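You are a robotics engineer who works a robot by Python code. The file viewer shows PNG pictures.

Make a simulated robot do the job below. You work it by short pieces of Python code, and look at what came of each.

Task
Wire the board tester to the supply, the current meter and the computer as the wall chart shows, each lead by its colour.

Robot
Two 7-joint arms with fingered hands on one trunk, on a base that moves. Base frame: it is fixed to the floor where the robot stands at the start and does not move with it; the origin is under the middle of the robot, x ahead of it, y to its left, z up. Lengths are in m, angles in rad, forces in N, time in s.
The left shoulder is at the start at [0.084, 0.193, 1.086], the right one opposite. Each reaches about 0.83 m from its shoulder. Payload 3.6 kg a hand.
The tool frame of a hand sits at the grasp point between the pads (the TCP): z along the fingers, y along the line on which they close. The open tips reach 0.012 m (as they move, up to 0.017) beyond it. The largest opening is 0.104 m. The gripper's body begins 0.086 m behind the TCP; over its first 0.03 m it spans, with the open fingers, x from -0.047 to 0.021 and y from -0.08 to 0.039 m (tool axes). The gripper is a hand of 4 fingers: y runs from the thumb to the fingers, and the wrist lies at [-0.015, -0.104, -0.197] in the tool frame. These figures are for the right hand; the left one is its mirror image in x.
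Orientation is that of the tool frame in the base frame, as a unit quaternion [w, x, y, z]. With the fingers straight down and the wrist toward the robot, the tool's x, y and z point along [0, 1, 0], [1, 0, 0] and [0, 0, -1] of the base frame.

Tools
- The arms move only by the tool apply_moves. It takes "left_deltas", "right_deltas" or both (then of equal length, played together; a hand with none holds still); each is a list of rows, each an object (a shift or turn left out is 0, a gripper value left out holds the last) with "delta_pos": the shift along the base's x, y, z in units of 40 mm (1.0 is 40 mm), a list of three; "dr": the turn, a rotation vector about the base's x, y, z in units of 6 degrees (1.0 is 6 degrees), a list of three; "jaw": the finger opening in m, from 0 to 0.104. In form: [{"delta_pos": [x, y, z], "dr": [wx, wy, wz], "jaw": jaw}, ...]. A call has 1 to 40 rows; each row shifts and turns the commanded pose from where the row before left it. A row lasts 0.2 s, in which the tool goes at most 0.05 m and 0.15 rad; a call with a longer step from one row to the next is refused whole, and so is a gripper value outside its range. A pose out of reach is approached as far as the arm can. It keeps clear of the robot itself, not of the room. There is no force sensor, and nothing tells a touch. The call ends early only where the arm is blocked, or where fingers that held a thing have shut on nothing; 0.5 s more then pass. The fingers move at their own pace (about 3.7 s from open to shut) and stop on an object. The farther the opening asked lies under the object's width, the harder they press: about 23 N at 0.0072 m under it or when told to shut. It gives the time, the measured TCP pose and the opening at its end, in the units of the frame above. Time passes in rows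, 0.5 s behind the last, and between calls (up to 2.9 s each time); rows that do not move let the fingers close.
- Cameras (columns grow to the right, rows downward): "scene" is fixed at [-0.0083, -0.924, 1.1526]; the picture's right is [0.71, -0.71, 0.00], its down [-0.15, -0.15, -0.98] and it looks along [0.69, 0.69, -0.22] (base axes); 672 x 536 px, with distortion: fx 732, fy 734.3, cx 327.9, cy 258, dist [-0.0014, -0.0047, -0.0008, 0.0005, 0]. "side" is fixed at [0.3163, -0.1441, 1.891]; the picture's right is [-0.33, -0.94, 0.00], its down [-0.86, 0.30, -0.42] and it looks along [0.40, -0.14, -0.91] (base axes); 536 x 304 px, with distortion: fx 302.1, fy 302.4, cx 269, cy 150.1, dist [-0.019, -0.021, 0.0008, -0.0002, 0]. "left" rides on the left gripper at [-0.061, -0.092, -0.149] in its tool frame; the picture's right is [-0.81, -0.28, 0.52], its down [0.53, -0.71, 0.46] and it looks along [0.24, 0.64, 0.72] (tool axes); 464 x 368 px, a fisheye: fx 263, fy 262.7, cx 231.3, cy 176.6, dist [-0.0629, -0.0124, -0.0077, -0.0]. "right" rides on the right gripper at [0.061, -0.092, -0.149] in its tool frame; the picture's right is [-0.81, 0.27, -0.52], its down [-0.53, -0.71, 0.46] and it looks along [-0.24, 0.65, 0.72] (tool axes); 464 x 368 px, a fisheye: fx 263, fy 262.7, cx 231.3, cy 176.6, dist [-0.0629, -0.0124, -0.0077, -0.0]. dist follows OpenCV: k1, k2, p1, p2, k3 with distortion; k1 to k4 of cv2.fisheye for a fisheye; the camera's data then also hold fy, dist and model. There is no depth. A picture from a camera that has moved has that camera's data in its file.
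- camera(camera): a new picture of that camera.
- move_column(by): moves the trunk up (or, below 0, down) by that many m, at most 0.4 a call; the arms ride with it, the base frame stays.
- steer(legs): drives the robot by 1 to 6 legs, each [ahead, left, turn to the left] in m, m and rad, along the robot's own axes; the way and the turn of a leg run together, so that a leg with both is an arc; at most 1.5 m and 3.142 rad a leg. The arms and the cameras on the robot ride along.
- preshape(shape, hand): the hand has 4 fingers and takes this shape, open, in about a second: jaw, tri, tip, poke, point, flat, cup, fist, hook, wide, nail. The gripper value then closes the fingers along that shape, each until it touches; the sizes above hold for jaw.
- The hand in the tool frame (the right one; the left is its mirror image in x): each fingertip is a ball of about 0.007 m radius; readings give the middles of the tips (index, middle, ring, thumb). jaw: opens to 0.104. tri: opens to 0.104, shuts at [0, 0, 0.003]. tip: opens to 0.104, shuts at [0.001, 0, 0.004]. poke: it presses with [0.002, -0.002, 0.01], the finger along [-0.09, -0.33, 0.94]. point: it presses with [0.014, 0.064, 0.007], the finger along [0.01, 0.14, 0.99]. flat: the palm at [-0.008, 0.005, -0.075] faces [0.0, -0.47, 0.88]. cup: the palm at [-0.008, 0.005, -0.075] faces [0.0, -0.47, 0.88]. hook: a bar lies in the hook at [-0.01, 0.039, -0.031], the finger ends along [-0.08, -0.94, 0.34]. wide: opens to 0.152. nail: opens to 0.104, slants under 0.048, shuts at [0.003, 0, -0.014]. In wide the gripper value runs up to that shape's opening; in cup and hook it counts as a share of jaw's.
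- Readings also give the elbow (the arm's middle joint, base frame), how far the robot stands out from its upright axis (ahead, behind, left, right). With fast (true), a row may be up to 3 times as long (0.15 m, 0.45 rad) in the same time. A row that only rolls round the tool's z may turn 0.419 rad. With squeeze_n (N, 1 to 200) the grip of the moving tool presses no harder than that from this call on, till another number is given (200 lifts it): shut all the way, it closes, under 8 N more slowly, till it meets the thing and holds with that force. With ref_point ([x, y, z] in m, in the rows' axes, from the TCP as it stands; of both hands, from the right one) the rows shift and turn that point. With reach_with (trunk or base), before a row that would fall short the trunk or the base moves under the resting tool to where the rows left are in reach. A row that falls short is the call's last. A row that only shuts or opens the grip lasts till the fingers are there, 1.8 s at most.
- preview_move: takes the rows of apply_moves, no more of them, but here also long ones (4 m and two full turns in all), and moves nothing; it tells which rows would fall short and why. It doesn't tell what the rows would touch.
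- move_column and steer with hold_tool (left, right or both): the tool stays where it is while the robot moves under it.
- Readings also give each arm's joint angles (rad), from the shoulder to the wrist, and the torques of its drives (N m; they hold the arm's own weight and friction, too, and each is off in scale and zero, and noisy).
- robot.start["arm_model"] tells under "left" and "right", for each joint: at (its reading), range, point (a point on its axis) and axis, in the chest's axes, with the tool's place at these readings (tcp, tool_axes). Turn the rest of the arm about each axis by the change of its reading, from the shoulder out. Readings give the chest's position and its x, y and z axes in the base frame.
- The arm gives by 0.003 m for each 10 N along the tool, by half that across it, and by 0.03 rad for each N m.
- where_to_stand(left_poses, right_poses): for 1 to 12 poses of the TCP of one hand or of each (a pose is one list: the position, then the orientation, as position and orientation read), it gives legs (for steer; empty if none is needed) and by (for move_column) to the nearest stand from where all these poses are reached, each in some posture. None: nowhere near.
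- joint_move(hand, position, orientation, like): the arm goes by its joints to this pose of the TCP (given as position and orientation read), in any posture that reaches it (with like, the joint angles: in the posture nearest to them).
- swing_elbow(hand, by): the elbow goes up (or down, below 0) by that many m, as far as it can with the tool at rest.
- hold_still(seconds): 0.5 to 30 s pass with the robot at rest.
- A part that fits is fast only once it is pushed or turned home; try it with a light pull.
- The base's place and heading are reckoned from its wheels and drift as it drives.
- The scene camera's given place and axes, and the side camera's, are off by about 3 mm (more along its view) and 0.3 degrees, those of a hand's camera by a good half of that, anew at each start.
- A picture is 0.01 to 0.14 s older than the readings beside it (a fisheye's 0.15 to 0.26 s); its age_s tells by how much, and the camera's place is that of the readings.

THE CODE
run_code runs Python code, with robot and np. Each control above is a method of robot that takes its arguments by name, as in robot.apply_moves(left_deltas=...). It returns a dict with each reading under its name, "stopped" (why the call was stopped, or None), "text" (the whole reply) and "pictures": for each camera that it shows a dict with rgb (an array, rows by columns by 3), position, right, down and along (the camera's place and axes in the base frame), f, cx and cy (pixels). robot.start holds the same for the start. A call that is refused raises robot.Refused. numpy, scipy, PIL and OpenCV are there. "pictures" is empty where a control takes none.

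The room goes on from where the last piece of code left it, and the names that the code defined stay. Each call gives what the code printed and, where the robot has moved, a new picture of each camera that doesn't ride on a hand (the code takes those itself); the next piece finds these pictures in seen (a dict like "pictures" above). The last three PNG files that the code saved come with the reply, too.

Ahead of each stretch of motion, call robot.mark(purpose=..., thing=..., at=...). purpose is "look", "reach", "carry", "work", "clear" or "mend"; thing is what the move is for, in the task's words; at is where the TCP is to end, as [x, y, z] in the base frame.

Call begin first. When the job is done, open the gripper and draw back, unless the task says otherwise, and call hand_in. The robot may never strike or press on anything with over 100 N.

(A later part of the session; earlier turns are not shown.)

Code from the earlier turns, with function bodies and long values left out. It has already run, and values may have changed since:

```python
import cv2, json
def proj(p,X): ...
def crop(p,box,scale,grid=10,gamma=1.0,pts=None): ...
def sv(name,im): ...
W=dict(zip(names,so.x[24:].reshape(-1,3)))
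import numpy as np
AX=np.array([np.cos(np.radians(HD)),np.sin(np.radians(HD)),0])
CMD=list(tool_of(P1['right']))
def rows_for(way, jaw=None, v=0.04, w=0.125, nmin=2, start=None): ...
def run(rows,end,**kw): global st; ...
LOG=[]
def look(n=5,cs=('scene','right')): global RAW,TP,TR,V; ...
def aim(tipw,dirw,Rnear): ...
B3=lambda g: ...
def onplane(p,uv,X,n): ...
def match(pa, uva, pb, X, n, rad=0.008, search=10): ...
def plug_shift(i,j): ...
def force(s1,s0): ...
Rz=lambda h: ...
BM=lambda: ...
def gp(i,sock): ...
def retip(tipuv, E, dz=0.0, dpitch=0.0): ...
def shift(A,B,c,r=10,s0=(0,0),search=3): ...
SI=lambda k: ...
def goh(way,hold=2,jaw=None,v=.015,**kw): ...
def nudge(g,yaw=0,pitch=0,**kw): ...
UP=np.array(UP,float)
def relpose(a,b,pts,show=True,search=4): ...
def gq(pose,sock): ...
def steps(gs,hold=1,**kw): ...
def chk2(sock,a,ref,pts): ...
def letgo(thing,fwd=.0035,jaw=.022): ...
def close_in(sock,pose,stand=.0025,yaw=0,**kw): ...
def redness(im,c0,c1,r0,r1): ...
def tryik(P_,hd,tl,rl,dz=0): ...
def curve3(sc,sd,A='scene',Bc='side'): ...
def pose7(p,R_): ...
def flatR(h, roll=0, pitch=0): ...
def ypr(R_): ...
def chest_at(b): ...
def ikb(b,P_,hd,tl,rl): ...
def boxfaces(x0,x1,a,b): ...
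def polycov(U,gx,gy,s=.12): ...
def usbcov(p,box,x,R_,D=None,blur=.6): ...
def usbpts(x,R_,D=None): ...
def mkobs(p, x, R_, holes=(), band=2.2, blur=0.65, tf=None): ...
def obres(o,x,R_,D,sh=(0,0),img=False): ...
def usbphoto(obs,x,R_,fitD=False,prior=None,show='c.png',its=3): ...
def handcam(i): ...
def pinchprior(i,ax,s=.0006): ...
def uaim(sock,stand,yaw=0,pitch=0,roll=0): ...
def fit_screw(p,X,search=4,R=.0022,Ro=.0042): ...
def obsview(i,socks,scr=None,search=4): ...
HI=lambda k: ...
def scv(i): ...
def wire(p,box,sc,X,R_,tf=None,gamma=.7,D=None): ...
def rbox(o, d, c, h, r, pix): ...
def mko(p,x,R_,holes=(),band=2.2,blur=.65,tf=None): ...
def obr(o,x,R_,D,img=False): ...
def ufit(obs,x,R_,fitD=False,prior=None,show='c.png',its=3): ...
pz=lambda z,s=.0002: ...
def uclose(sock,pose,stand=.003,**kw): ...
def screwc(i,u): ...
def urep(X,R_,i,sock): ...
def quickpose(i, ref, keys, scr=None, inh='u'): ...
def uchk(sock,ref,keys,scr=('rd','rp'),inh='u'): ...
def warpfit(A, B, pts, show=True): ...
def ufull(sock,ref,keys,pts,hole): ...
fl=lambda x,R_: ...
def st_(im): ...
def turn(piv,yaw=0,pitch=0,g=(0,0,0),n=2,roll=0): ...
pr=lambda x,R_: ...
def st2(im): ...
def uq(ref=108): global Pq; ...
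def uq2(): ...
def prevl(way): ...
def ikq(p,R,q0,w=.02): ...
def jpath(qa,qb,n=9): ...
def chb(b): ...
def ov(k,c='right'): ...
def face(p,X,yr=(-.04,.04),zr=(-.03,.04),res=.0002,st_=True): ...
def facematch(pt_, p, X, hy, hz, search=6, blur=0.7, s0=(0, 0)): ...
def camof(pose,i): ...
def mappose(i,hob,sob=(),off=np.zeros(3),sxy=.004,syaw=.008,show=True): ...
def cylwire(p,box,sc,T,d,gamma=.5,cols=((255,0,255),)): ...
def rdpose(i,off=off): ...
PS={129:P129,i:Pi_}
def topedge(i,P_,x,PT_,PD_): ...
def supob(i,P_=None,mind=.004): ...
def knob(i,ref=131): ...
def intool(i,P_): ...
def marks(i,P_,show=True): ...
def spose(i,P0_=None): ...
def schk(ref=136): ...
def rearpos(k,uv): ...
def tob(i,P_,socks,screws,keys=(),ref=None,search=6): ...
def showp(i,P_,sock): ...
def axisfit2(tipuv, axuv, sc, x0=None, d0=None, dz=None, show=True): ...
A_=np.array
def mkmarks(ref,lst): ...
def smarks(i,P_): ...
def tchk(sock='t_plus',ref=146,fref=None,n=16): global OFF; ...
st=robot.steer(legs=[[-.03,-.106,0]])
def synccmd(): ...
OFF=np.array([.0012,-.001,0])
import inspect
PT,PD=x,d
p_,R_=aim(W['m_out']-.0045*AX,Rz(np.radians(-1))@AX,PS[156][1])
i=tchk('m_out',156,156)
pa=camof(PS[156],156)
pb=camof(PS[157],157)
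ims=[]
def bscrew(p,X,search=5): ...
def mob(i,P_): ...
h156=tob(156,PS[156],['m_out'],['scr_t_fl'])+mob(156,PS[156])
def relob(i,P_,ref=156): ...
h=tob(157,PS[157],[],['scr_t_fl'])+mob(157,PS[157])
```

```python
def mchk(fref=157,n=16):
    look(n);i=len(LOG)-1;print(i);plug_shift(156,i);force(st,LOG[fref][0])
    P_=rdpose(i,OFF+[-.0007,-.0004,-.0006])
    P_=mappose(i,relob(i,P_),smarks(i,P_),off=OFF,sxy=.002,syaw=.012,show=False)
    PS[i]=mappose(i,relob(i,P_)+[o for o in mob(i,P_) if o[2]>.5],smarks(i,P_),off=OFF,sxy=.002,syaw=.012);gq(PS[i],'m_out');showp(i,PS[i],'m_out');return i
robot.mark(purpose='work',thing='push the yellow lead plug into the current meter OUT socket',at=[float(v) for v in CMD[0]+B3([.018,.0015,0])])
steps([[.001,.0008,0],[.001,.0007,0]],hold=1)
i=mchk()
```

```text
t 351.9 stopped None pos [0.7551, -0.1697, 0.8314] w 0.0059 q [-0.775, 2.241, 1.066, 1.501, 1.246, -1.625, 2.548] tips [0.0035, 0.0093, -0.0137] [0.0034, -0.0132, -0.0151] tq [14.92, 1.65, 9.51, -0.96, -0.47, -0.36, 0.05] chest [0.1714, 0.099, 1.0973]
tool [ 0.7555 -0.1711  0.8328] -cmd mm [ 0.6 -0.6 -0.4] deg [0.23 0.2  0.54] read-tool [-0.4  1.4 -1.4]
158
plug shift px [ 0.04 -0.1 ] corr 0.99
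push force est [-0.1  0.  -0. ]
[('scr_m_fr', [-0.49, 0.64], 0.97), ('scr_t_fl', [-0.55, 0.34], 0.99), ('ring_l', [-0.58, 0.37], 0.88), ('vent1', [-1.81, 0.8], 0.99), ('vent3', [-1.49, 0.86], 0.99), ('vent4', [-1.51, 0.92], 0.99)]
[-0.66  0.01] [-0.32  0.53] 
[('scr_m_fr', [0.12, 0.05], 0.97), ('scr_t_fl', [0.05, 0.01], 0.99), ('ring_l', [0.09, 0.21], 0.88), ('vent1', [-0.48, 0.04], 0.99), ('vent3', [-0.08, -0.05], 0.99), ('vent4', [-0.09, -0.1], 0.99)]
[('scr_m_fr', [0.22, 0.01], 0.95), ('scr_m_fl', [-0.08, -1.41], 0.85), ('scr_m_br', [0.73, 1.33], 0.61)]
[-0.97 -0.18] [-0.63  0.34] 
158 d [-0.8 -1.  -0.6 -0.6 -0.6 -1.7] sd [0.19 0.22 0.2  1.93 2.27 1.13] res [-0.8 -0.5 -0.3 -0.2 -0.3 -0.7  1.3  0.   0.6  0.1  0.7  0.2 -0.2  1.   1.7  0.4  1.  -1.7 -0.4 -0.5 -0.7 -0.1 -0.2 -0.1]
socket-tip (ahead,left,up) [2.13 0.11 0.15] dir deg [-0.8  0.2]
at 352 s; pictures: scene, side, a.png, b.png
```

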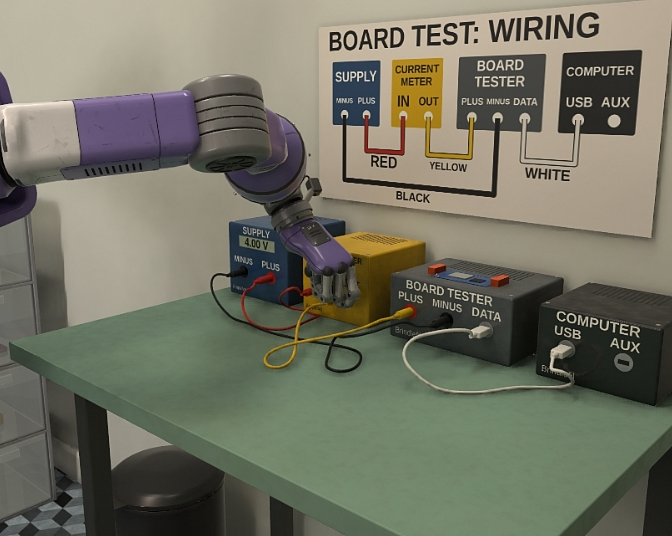

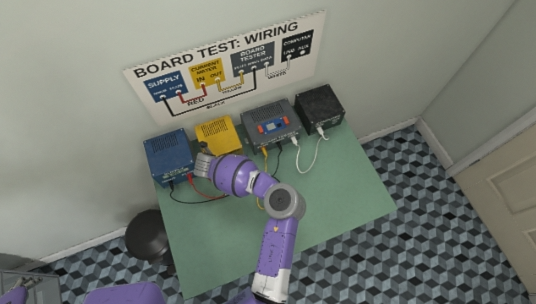

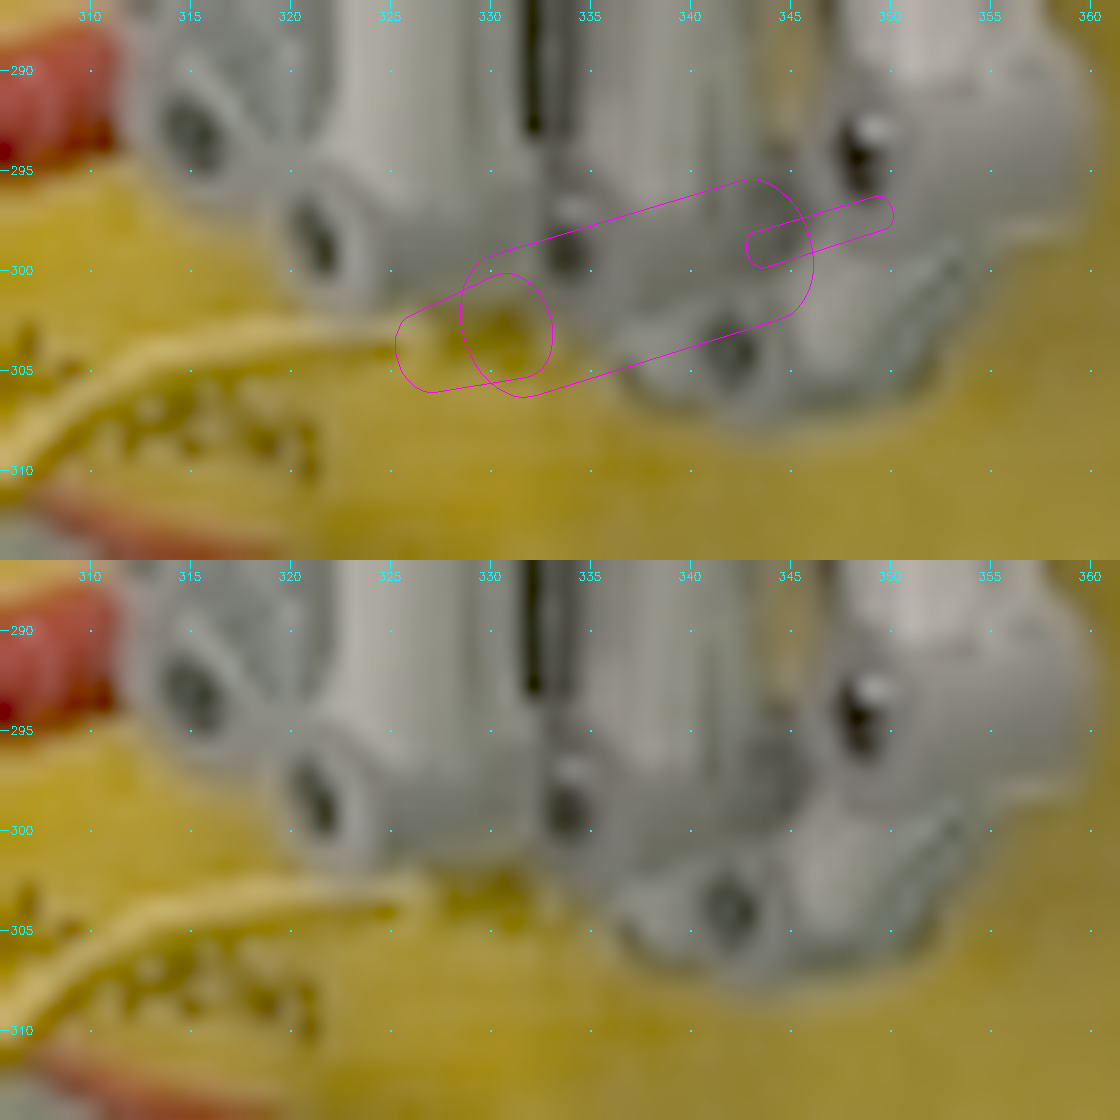

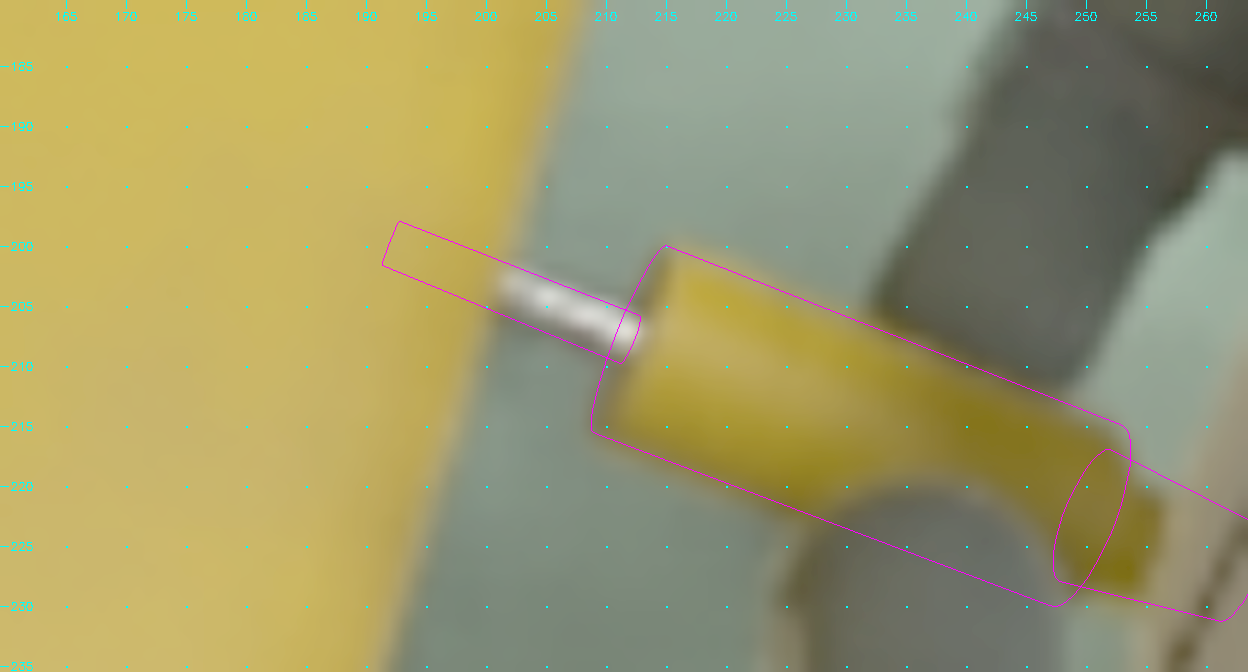

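```python
steps([[.0015,.0001,0]]*4,hold=1)
i=mchk(158)
```

```text
t 353.0 stopped None pos [0.7597, -0.17, 0.8323] w 0.0059 q [-0.78, 2.257, 1.066, 1.47, 1.251, -1.618, 2.534] tips [0.0035, 0.0093, -0.0137] [0.0034, -0.0132, -0.0151] tq [15.71, 1.68, 10.08, -0.8, -0.77, -0.02, 0.1] chest [0.1712, 0.099, 1.0973]
tool [ 0.7603 -0.1702  0.8323] -cmd mm [-0.6 -0.4 -0.9] deg [0.22 0.13 0.57] read-tool [-0.6  0.2 -0. ]
159
plug shift px [8.8  2.92] corr 0.39
push force est [1.8 0.5 0.5]
[('scr_m_fr', [0.41, -0.22], 0.95), ('scr_t_fl', [-0.15, -0.12], 0.98), ('ring_l', [-0.15, 0.09], 0.85), ('vent1', [-0.85, -0.24], 0.99), ('vent3', [-0.65, -0.31], 0.99), ('vent4', [-0.69, -0.33], 0.99)]
[-1.24 -0.26] [-0.14 -0.44] 
[('scr_m_fr', [0.3, -0.23], 0.94), ('scr_t_fl', [0.09, -0.02], 0.98), ('ring_l', [0.18, 0.28], 0.85), ('vent1', [-0.63, 0.09], 0.99), ('vent3', [-0.42, -0.03], 0.99), ('vent4', [-0.46, -0.1], 0.99)]
[('scr_m_fr', [0.49, -0.24], 0.95), ('scr_m_br', [0.69, 1.62], 0.68)]
[-1.13 -0.18] [-0.02 -0.32] 
159 d [-0.9 -0.4 -0.5 -0.7  4.3 -2.7] sd [0.22 0.29 0.22 2.09 2.68 2.35] res [-1.   0.8 -0.3  0.1 -0.6 -0.9  1.3 -0.2  0.8  0.1  0.9  0.2  2.3  0.7  0.   1.3 -0.5 -0.2 -0.6 -0.2  1.1 -0.2]
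socket-tip (ahead,left,up) [-2.65 -0.55  0.09] dir deg [-0.8 -0. ]
at 353 s; pictures: scene, side, a.png, b.png
```

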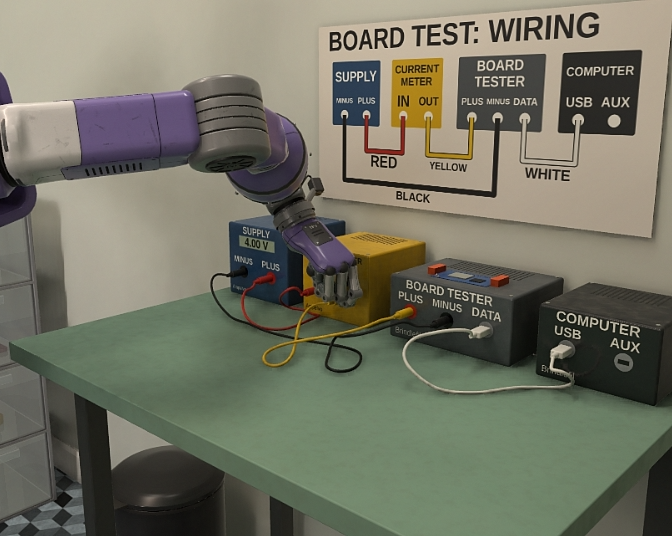

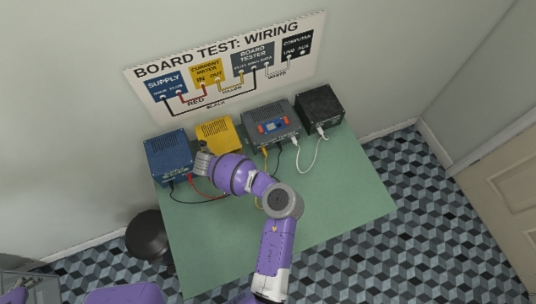

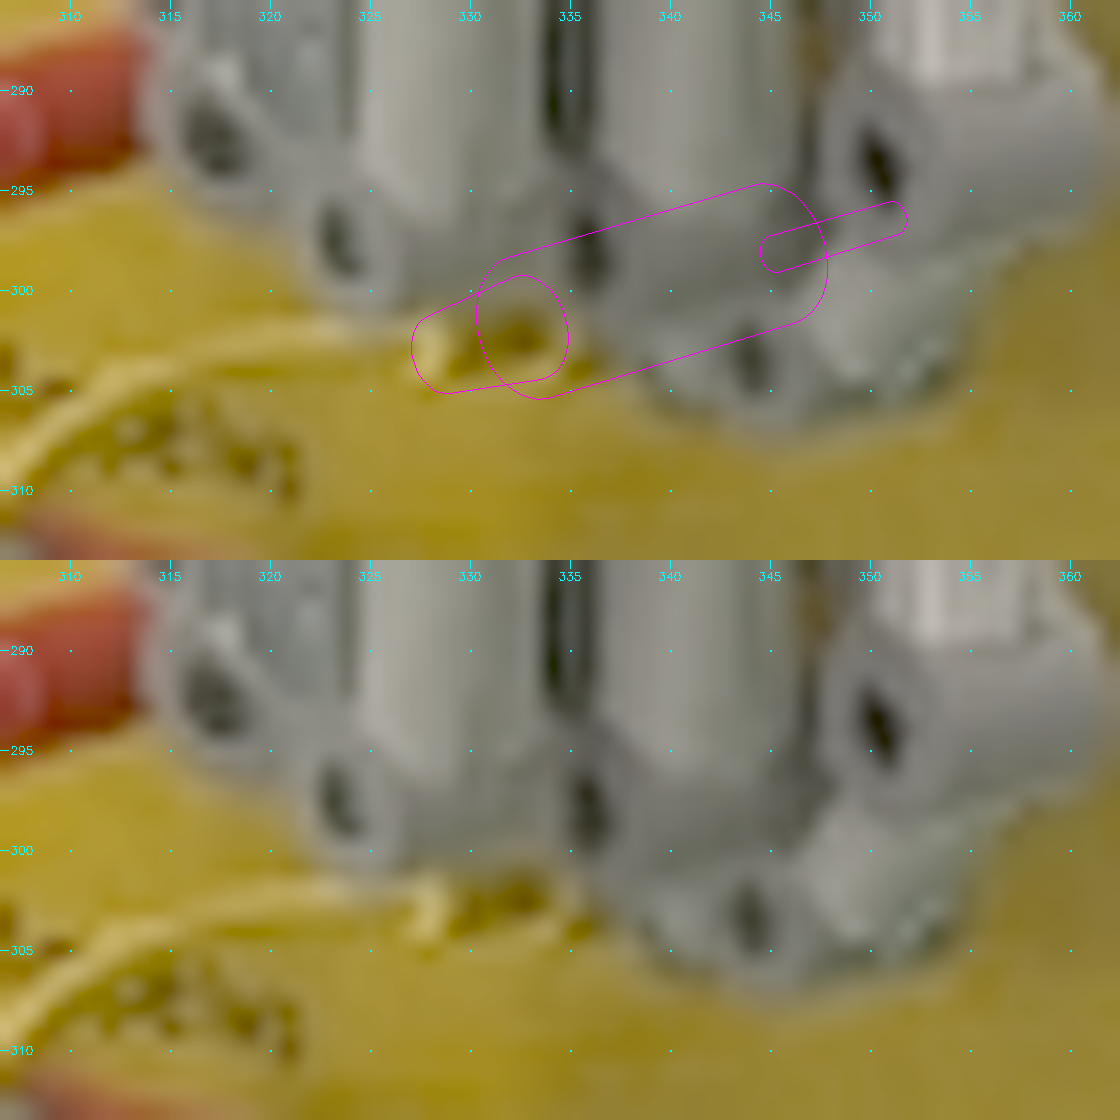

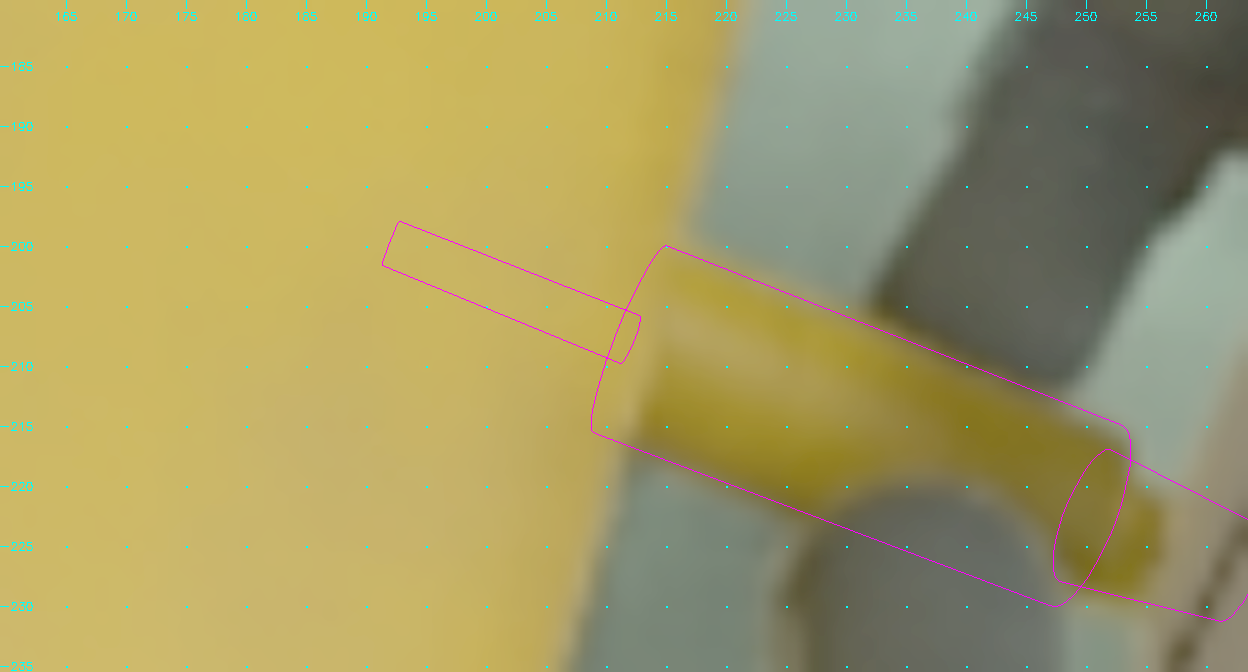

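```python
steps([[.0017,0,0]]*3,hold=1)
i=mchk(158)
```

```text
t 353.9 stopped None pos [0.7652, -0.1694, 0.8332] w 0.0057 q [-0.784, 2.269, 1.066, 1.445, 1.255, -1.613, 2.524] tips [0.0044, 0.0098, -0.0134] [0.0034, -0.0132, -0.0151] tq [16.42, 1.79, 10.47, -0.99, -1.14, 0.42, 0.17] chest [0.171, 0.099, 1.0973]
tool [ 0.7672 -0.1692  0.8331] -cmd mm [ 1.2  0.3 -0.1] deg [0.24 0.16 0.37] read-tool [-2.  -0.2  0.1]
160
plug shift px [8. 3.] corr -0.03
push force est [4.4 0.7 0.3]
[('scr_m_fr', [-2.48, -1.25], 0.96), ('scr_t_fl', [-1.79, -0.86], 0.98), ('ring_l', [-1.35, -0.36], 0.85), ('vent1', [-3.63, -0.92], 0.99), ('vent3', [-3.32, -1.02], 0.99), ('vent4', [-3.44, -1.12], 0.99)]
[-0.83  0.02] [-0.49  0.41] 
[('scr_m_fr', [0.27, -0.2], 0.96), ('scr_t_fl', [0.09, -0.1], 0.98), ('ring_l', [0.14, 0.3], 0.85), ('vent1', [-0.73, 0.06], 0.99), ('vent3', [-0.24, 0.02], 0.99), ('vent4', [-0.34, -0.07], 0.99)]
[('scr_m_fr', [0.41, -0.19], 0.95), ('scr_m_br', [0.79, 1.8], 0.65)]
[-0.47 -0.45] [-0.11 -0.06] 
160 d [-2.4 -1.2 -0.9 -0.8  2.   1.3] sd [0.21 0.27 0.21 2.08 2.55 2.28] res [-0.8  0.7 -0.3  0.3 -0.5 -1.   1.5 -0.1  0.5 -0.   0.7  0.2  0.9  1.8  0.2  0.2 -1.2 -0.6 -1.  -0.2  0.5  0.1]
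socket-tip (ahead,left,up) [-6.89 -0.25 -0.3 ] dir deg [-0.8  0.1]
at 354 s; pictures: scene, side, a.png, b.png
```

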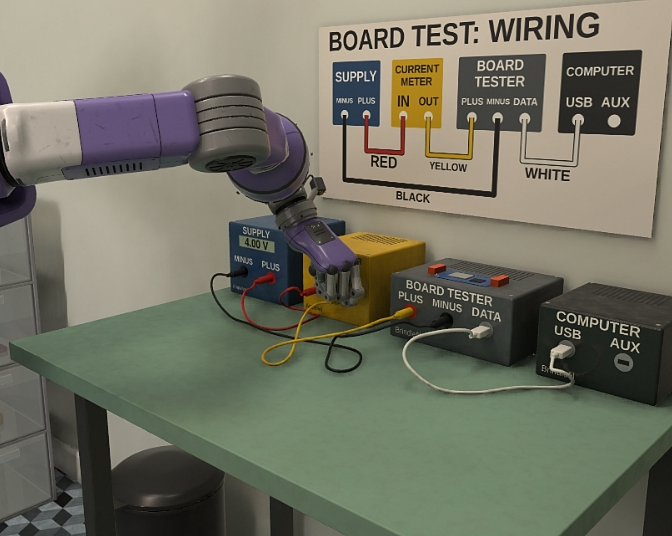

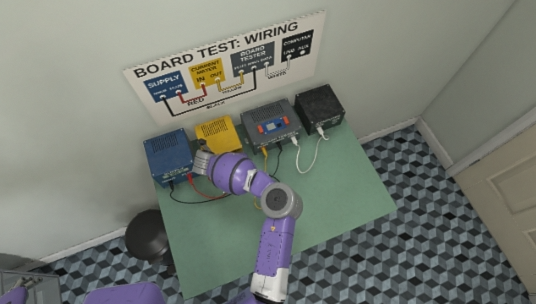

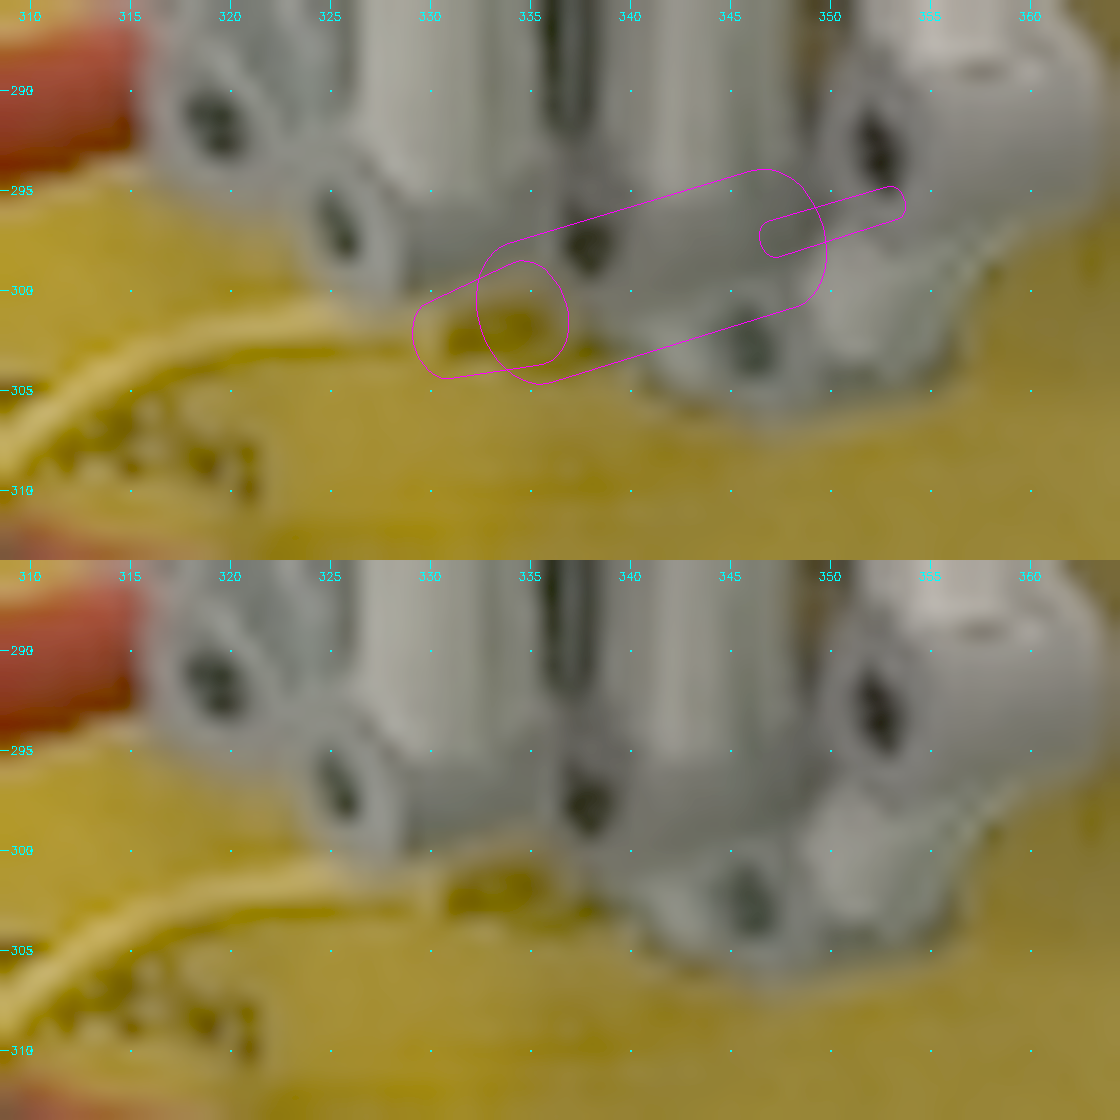

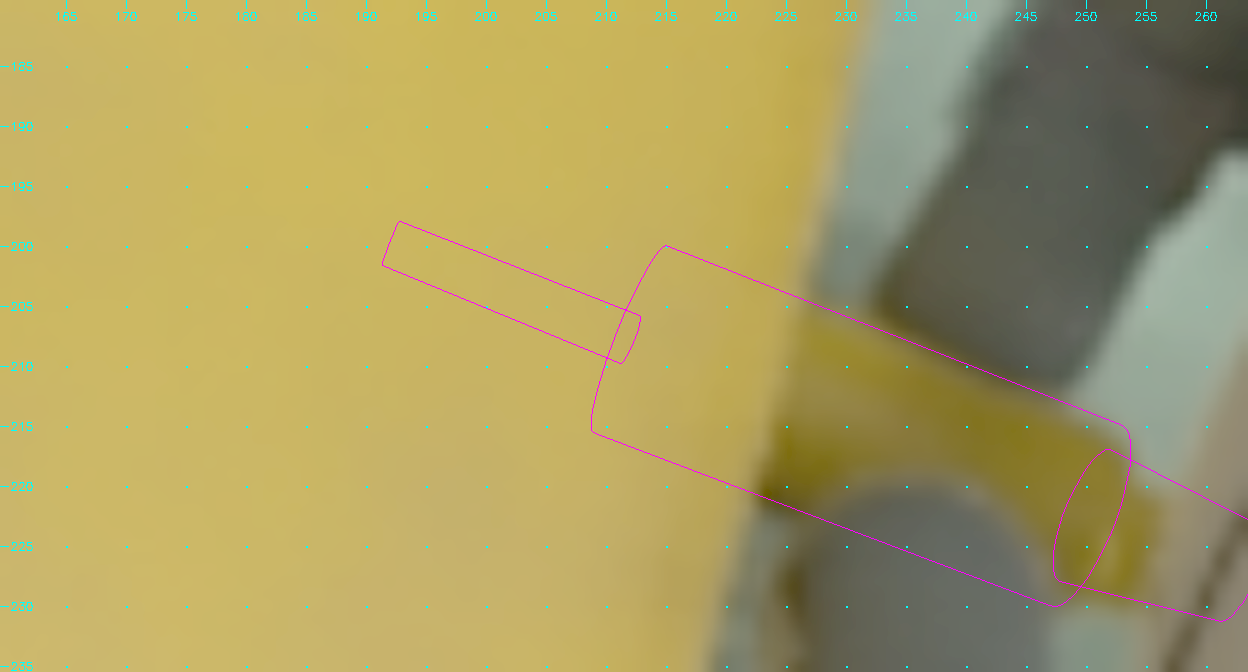

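```python
steps([[.0017,.00005,0]]*8,hold=1,squeeze_n=20)
look(16);i=len(LOG)-1;print(i);force(st,LOG[158][0])
def mpose(i,back=.003):
    P_=rdpose(i,OFF+[-back,-.0006,-.0006])
    pa=camof(PS[156],156);pb=camof(P_,i)
    P_=mappose(i,tob(i,P_,[],['scr_t_fl'],search=8),smarks(i,P_),off=OFF,sxy=.004,syaw=.004,show=False)
    P_=mappose(i,relob(i,P_),smarks(i,P_),off=OFF,sxy=.004,syaw=.012,show=False)
    PS[i]=mappose(i,relob(i,P_),smarks(i,P_),off=OFF,sxy=.004,syaw=.012);gq(PS[i],'m_out')
    sv('b.png',np.vstack([cylwire(camof(PS[i],i),(215,200,285,240),16,W['m_out']+.014*AX,AX),cylwire(camof(PS[i],i),(215,200,285,240),16,PS[i][0]+PS[i][1]@PT,PS[i][1]@PD)]))
    sv('a.png',np.vstack([cylwire(scv(i),(314,284,370,312),20,W['m_out']+.014*AX,AX),crop(scv(i),(314,284,370,312),20,5,.5)]))
mpose(i,.004)
```

```text
t 355.8 stopped None pos [0.7735, -0.1706, 0.8313] w 0.0054 q [-0.798, 2.302, 1.066, 1.377, 1.267, -1.6, 2.492] tips [0.0044, 0.0098, -0.0134] [0.0007, -0.011, -0.0157] tq [19.62, 2.91, 13.14, -2.94, -2.81, 2.34, 0.36] chest [0.1685, 0.0983, 1.0962]
tool [ 0.7734 -0.171   0.8322] -cmd mm [-6.1 -2.6 -1. ] deg [-0.03  0.36  0.16] read-tool [ 0.1  0.4 -0.9]
161
push force est [15.6  1.9  1.1]
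[('scr_t_fl', [4.1, 2.6], 0.94)]
[ 0.6  -2.15] [ 1.32 -1.7 ] 
[('scr_m_fr', [0.18, 0.43], 0.93), ('scr_t_fl', [-0.11, -0.21], 0.98), ('ring_l', [0.04, 0.02], 0.76), ('vent1', [-3.38, 0.01], 0.99), ('vent3', [-3.5, 0.18], 0.98), ('vent4', [-3.53, 0.42], 0.99)]
[-0.26 -0.56] [0.51 0.12] 
[('scr_m_fr', [0.39, -0.2], 0.93), ('scr_t_fl', [0.36, 0.04], 0.98), ('ring_l', [0.64, 0.89], 0.75), ('vent1', [-0.81, 0.14], 0.99), ('vent3', [-0.56, -0.12], 0.99), ('vent4', [-0.45, -0.18], 0.99)]
[-0.68 -1.08] [ 0.06 -0.51] 
161 d [-1.  -0.3  0.3  1.5  7.3 -3.7] sd [0.25 0.31 0.26 2.98 3.61 3.6 ] res [-1.2  0.6 -1.2 -0.2  1.6 -0.3  1.1  0.2  0.8  0.4  1.4  4.4 -0.1  2.1 -0.3 -0.1  0.4  0.4  1.8 -0.3]
socket-tip (ahead,left,up) [-15.72   0.85   0.3 ] dir deg [-1.3 -0.4]
at 356 s; pictures: scene, side, b.png, a.png
```

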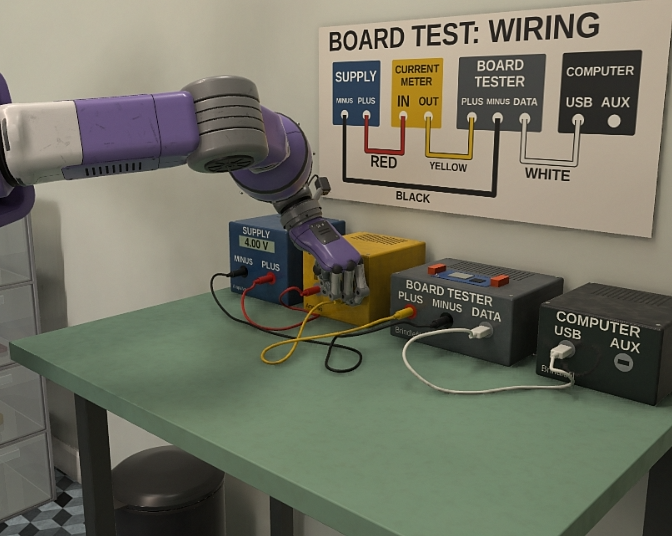

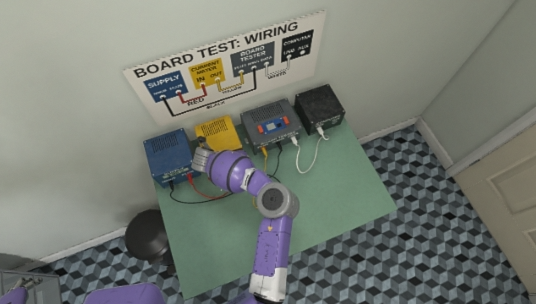

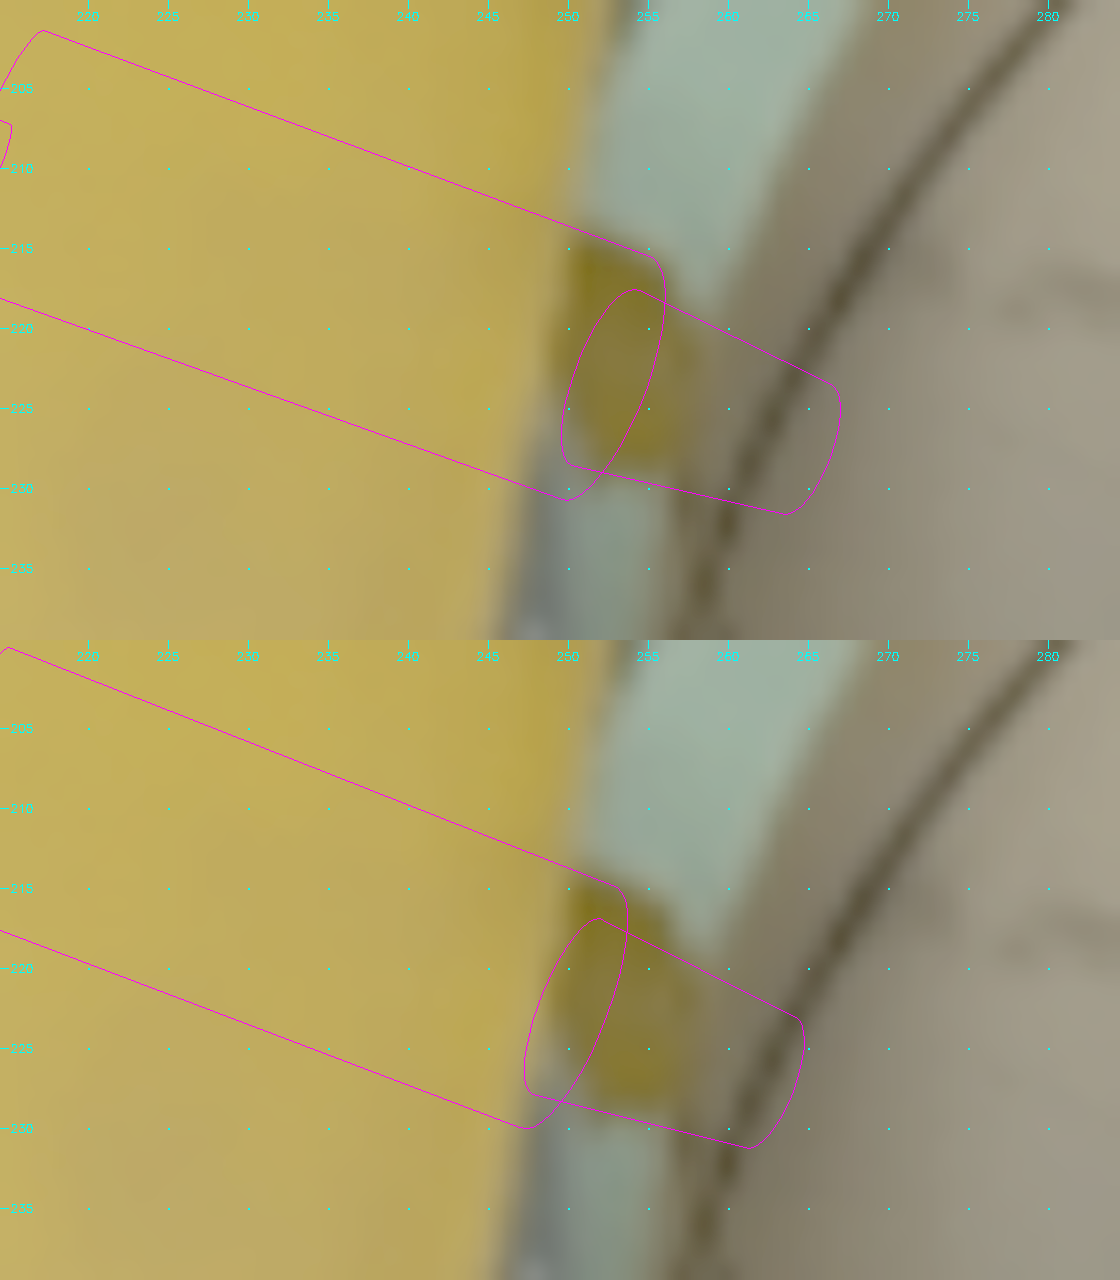

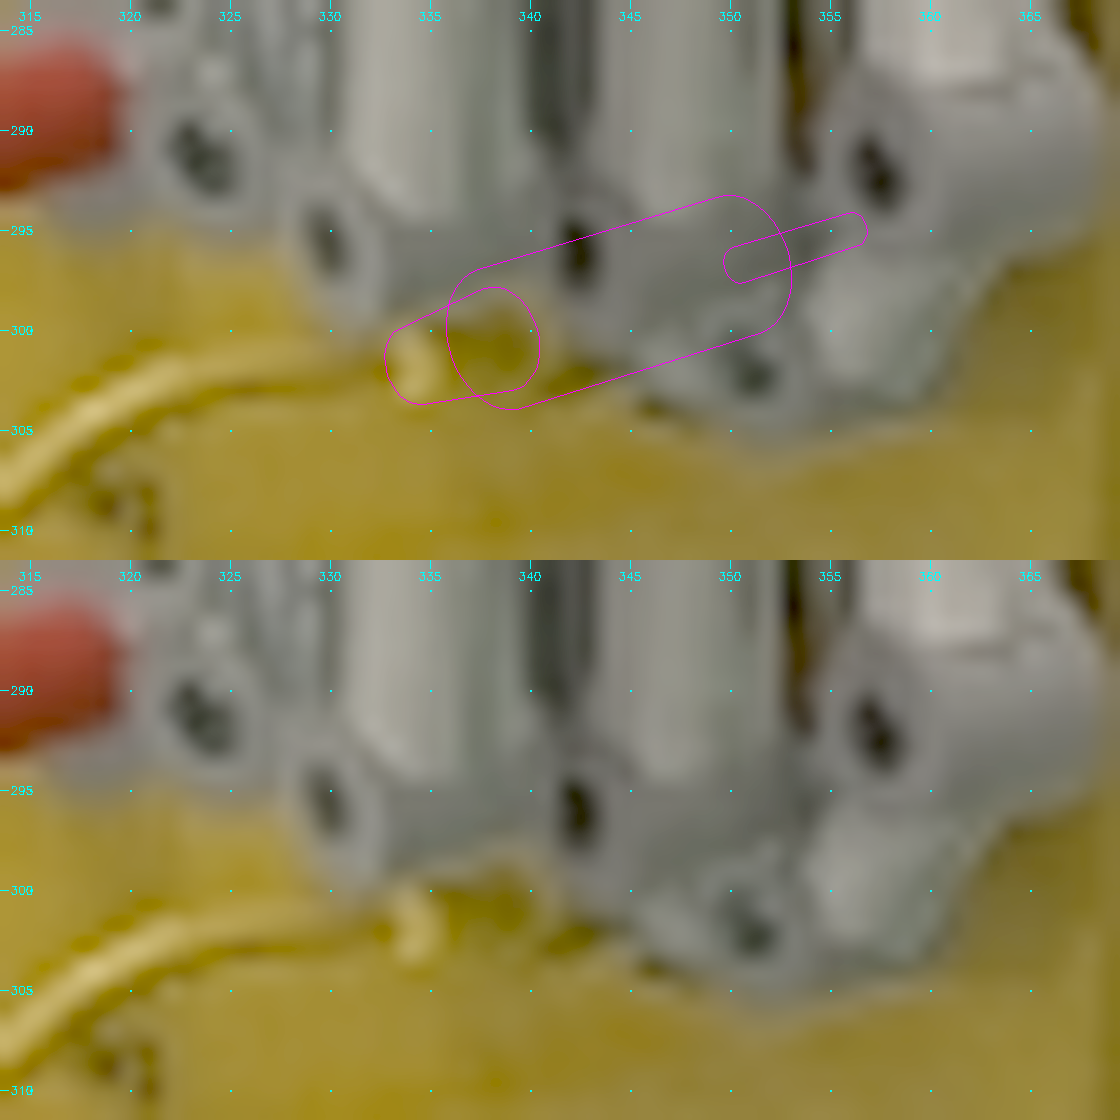

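```python
robot.mark(purpose='work',thing='light pull on the yellow plug in the current meter OUT socket',at=[float(v) for v in CMD[0]+B3([-.0108,-.0003,0])])
steps([[-.0027,-.00008,0]]*4,hold=1)
look(16);i=len(LOG)-1;print(i);force(st,LOG[158][0]);mpose(i,.0005)
```

```text
t 356.9 stopped None pos [0.7691, -0.1699, 0.8326] w 0.0049 q [-0.785, 2.283, 1.063, 1.417, 1.258, -1.604, 2.513] tips [0.0044, 0.0098, -0.0134] [0.0037, -0.0112, -0.0148] tq [15.68, 1.22, 8.8, 0.28, 0.16, -0.64, 0.03] chest [0.1723, 0.0987, 1.0974]
tool [ 0.7723 -0.1698  0.8317] -cmd mm [ 3.5 -0.5 -1.6] deg [0.21 0.02 0.45] read-tool [-3.2 -0.1  0.9]
162
push force est [-3.2  1.2  1. ]
[('scr_t_fl', [0.4, 0.3], 0.96)]
[-0.44 -0.48] [-0.52 -0.34] 
[('scr_m_fr', [0.46, 0.36], 0.93), ('scr_t_fl', [-0.02, 0.04], 0.99), ('ring_l', [-0.19, 0.1], 0.76), ('vent1', [-2.39, 0.41], 0.99), ('vent3', [-2.16, 0.63], 0.99), ('vent4', [-2.17, 0.82], 0.99)]
[-0.17 -0.02] [-0.27  0.12] 
[('scr_m_fr', [0.32, -0.21], 0.93), ('scr_t_fl', [0.33, 0.18], 0.99), ('ring_l', [0.43, 0.69], 0.76), ('vent1', [-0.82, 0.07], 0.99), ('vent3', [-0.4, -0.07], 0.99), ('vent4', [-0.35, -0.14], 0.99)]
[-0.49 -0.42] [-0.56 -0.2 ] 
162 d [-0.4 -0.7 -0.5  1.1  5.  -5.1] sd [0.23 0.3  0.22 2.96 3.14 3.48] res [-1.1  0.7 -1.1 -0.6  1.6 -0.2  0.8  0.1  0.7  0.3  1.   1.7  1.1  0.8 -0.1 -0.2 -0.6  0.3  1.3 -0.4]
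socket-tip (ahead,left,up) [-13.93   0.2    0.09] dir deg [-1.1  0. ]
at 357 s; pictures: scene, side, b.png, a.png
```

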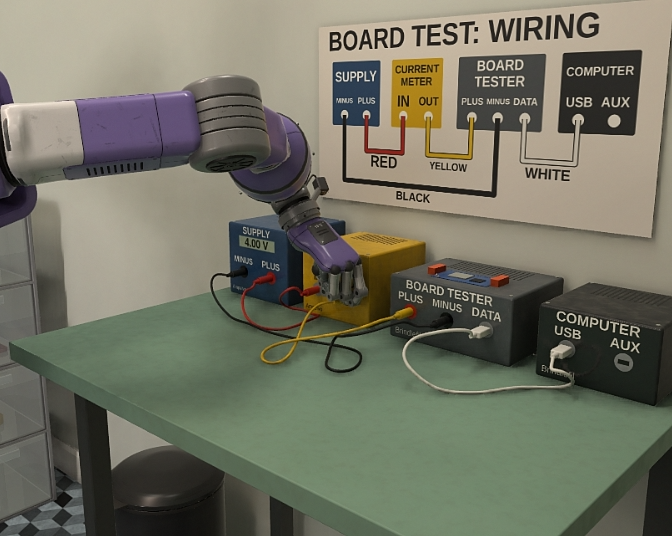

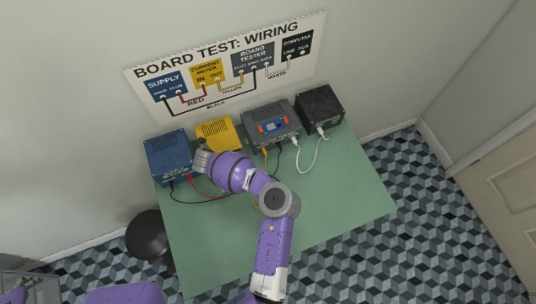

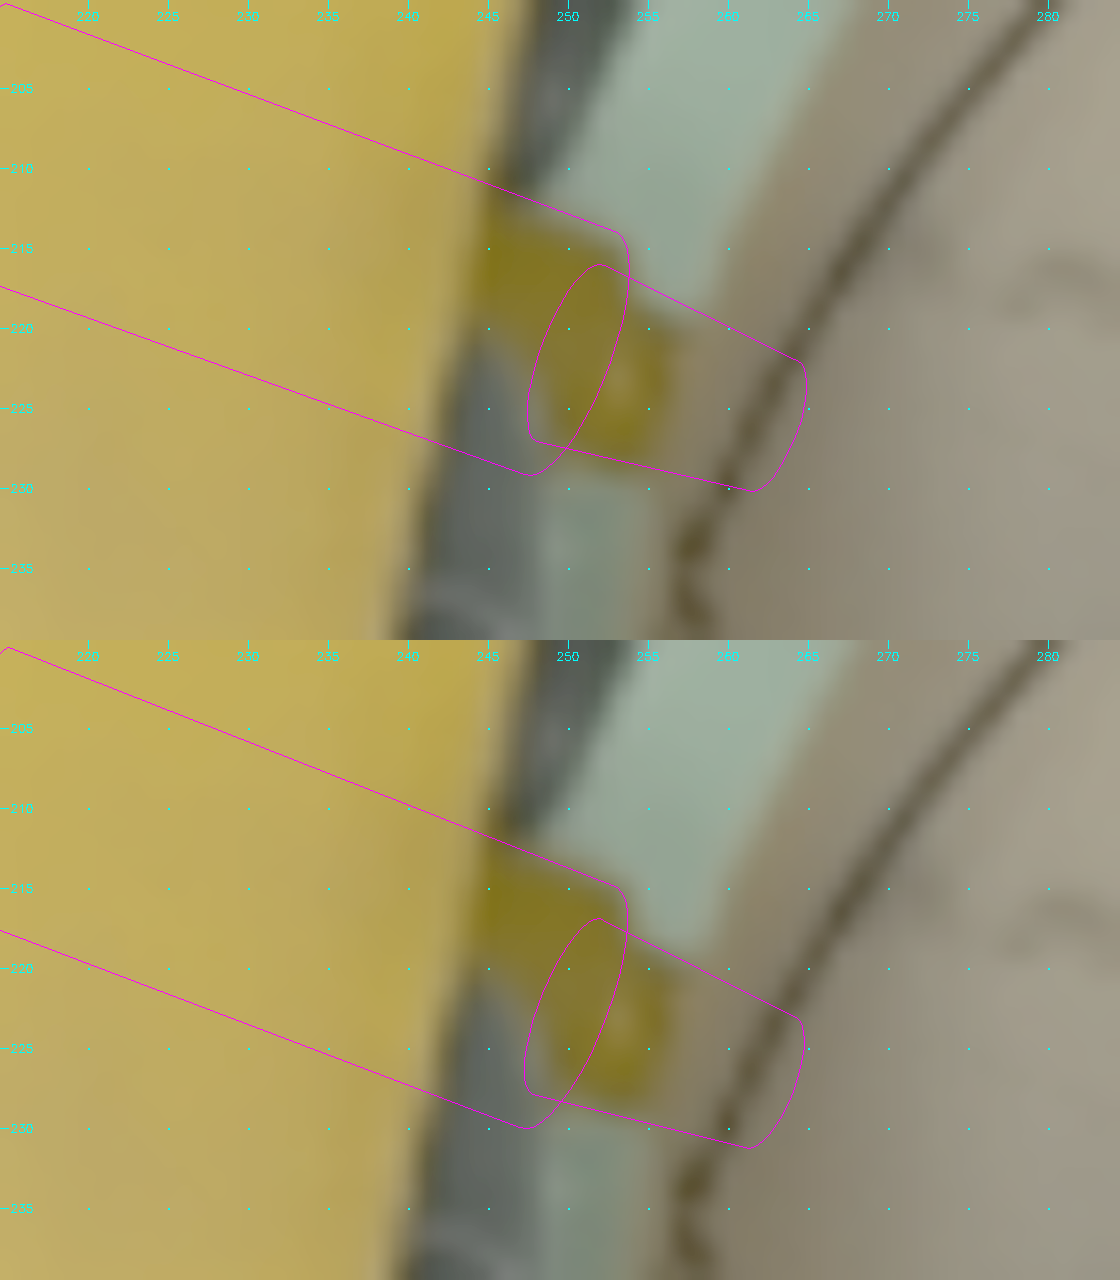

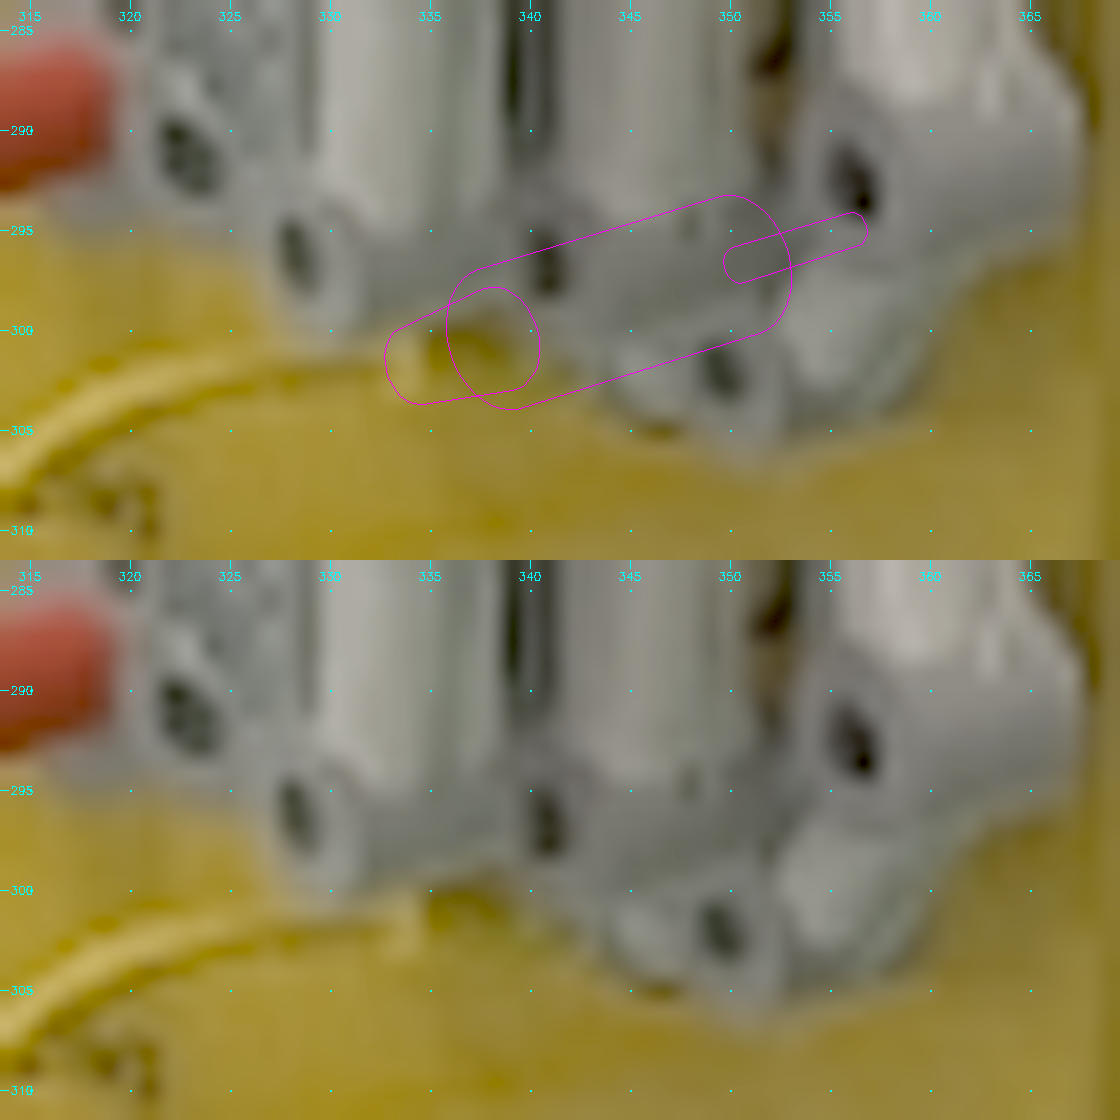

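```python
p0=CMD[0]+B3([.003,0,0]);R0=CMD[1]
w1=p0-.024*R0[:,2];w2=p0+B3([-.03,0,.052])
rows,end=rows_for([(w1,R0),(w2,R0)],v=.014,start=[p0,R0])
rows=[dict(delta_pos=(B3([.003,0,0])/.04).tolist()),dict(jaw=.022)]+rows+[dict(delta_pos=[0,0,0])]
pv=robot.preview_move(right_deltas=rows);print(pv['text'][:300]);print(len(rows))
assert 'short' not in pv['text'][:200] or 'no row' in pv['text'][:200].lower() or 'none' in pv['text'][:200].lower()
robot.mark(purpose='clear',thing='yellow plug in the current meter OUT socket',at=[float(v) for v in w2])
run(rows,end)
look(16);i=len(LOG)-1;print(i)
P_=rdpose(i,OFF);PS[i]=mappose(i,tob(i,P_,[],['scr_t_fl'],search=8)+mob(i,P_),off=OFF)
p=camof(PS[i],i);print('camera before the face',(W['m_out']-p['position'])@AX)
u=np.round(proj(p,W['m_out'])).astype(int);box=(u[0]-16,u[1]-16,u[0]+54,u[1]+24)
sv('b.png',np.vstack([cylwire(p,box,16,W['m_out']+.014*AX,AX),crop(p,box,16,5,.7)]))
sv('a.png',np.vstack([cylwire(scv(i),(314,284,370,312),20,W['m_out']+.014*AX,AX),crop(scv(i),(314,284,370,312),20,5,.5)]))
sv('c.png',crop(p,(0,0,464,368),2.5,50,.8))
```

```text
every row is in reach
right fingertips at the last pose, as now bent (base frame): [[0.743, -0.18, 0.898], [0.724, -0.169, 0.942], [0.706, -0.167, 0.946], [0.742, -0.16, 0.901]]
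9
t 359.8 stopped None pos [0.7402, -0.1712, 0.8842] w 0.0221 q [-0.667, 2.192, 1.098, 1.588, 1.274, -1.745, 2.525] tips [0.0023, 0.0177, -0.0138] [0.0015, -0.0197, -0.015] tq [15.05, 2.6, 9.78, -0.81, -0.4, -0.41, 0.05] chest [0.172, 0.0984, 1.0962]
tool [ 0.7426 -0.1697  0.8844] -cmd mm [ 0.8  1.  -0.8] deg [0.15 0.15 0.44] read-tool [-2.4 -1.5 -0.2]
163
[('scr_t_fl', [-0.5, -0.1], 0.97)]
[('scr_m_fr', [-0.16, 0.32], 0.98), ('scr_m_fl', [0.22, 1.22], 0.94), ('scr_m_br', [-0.13, 1.98], 0.81)]
163 d [ 0.  -0.4 -0.2  0.3  0.8 -3.1] sd [0.19 0.34 0.44 3.44 3.87 2.22] res [ 0.4  0.3 -0.4 -0.2  0.1 -0.1  0.  -0.1 -0.3  0.1  0.2 -0.4]
camera before the face 0.0019631775749315303
at 360 s; pictures: scene, side, b.png, a.png, c.png
```

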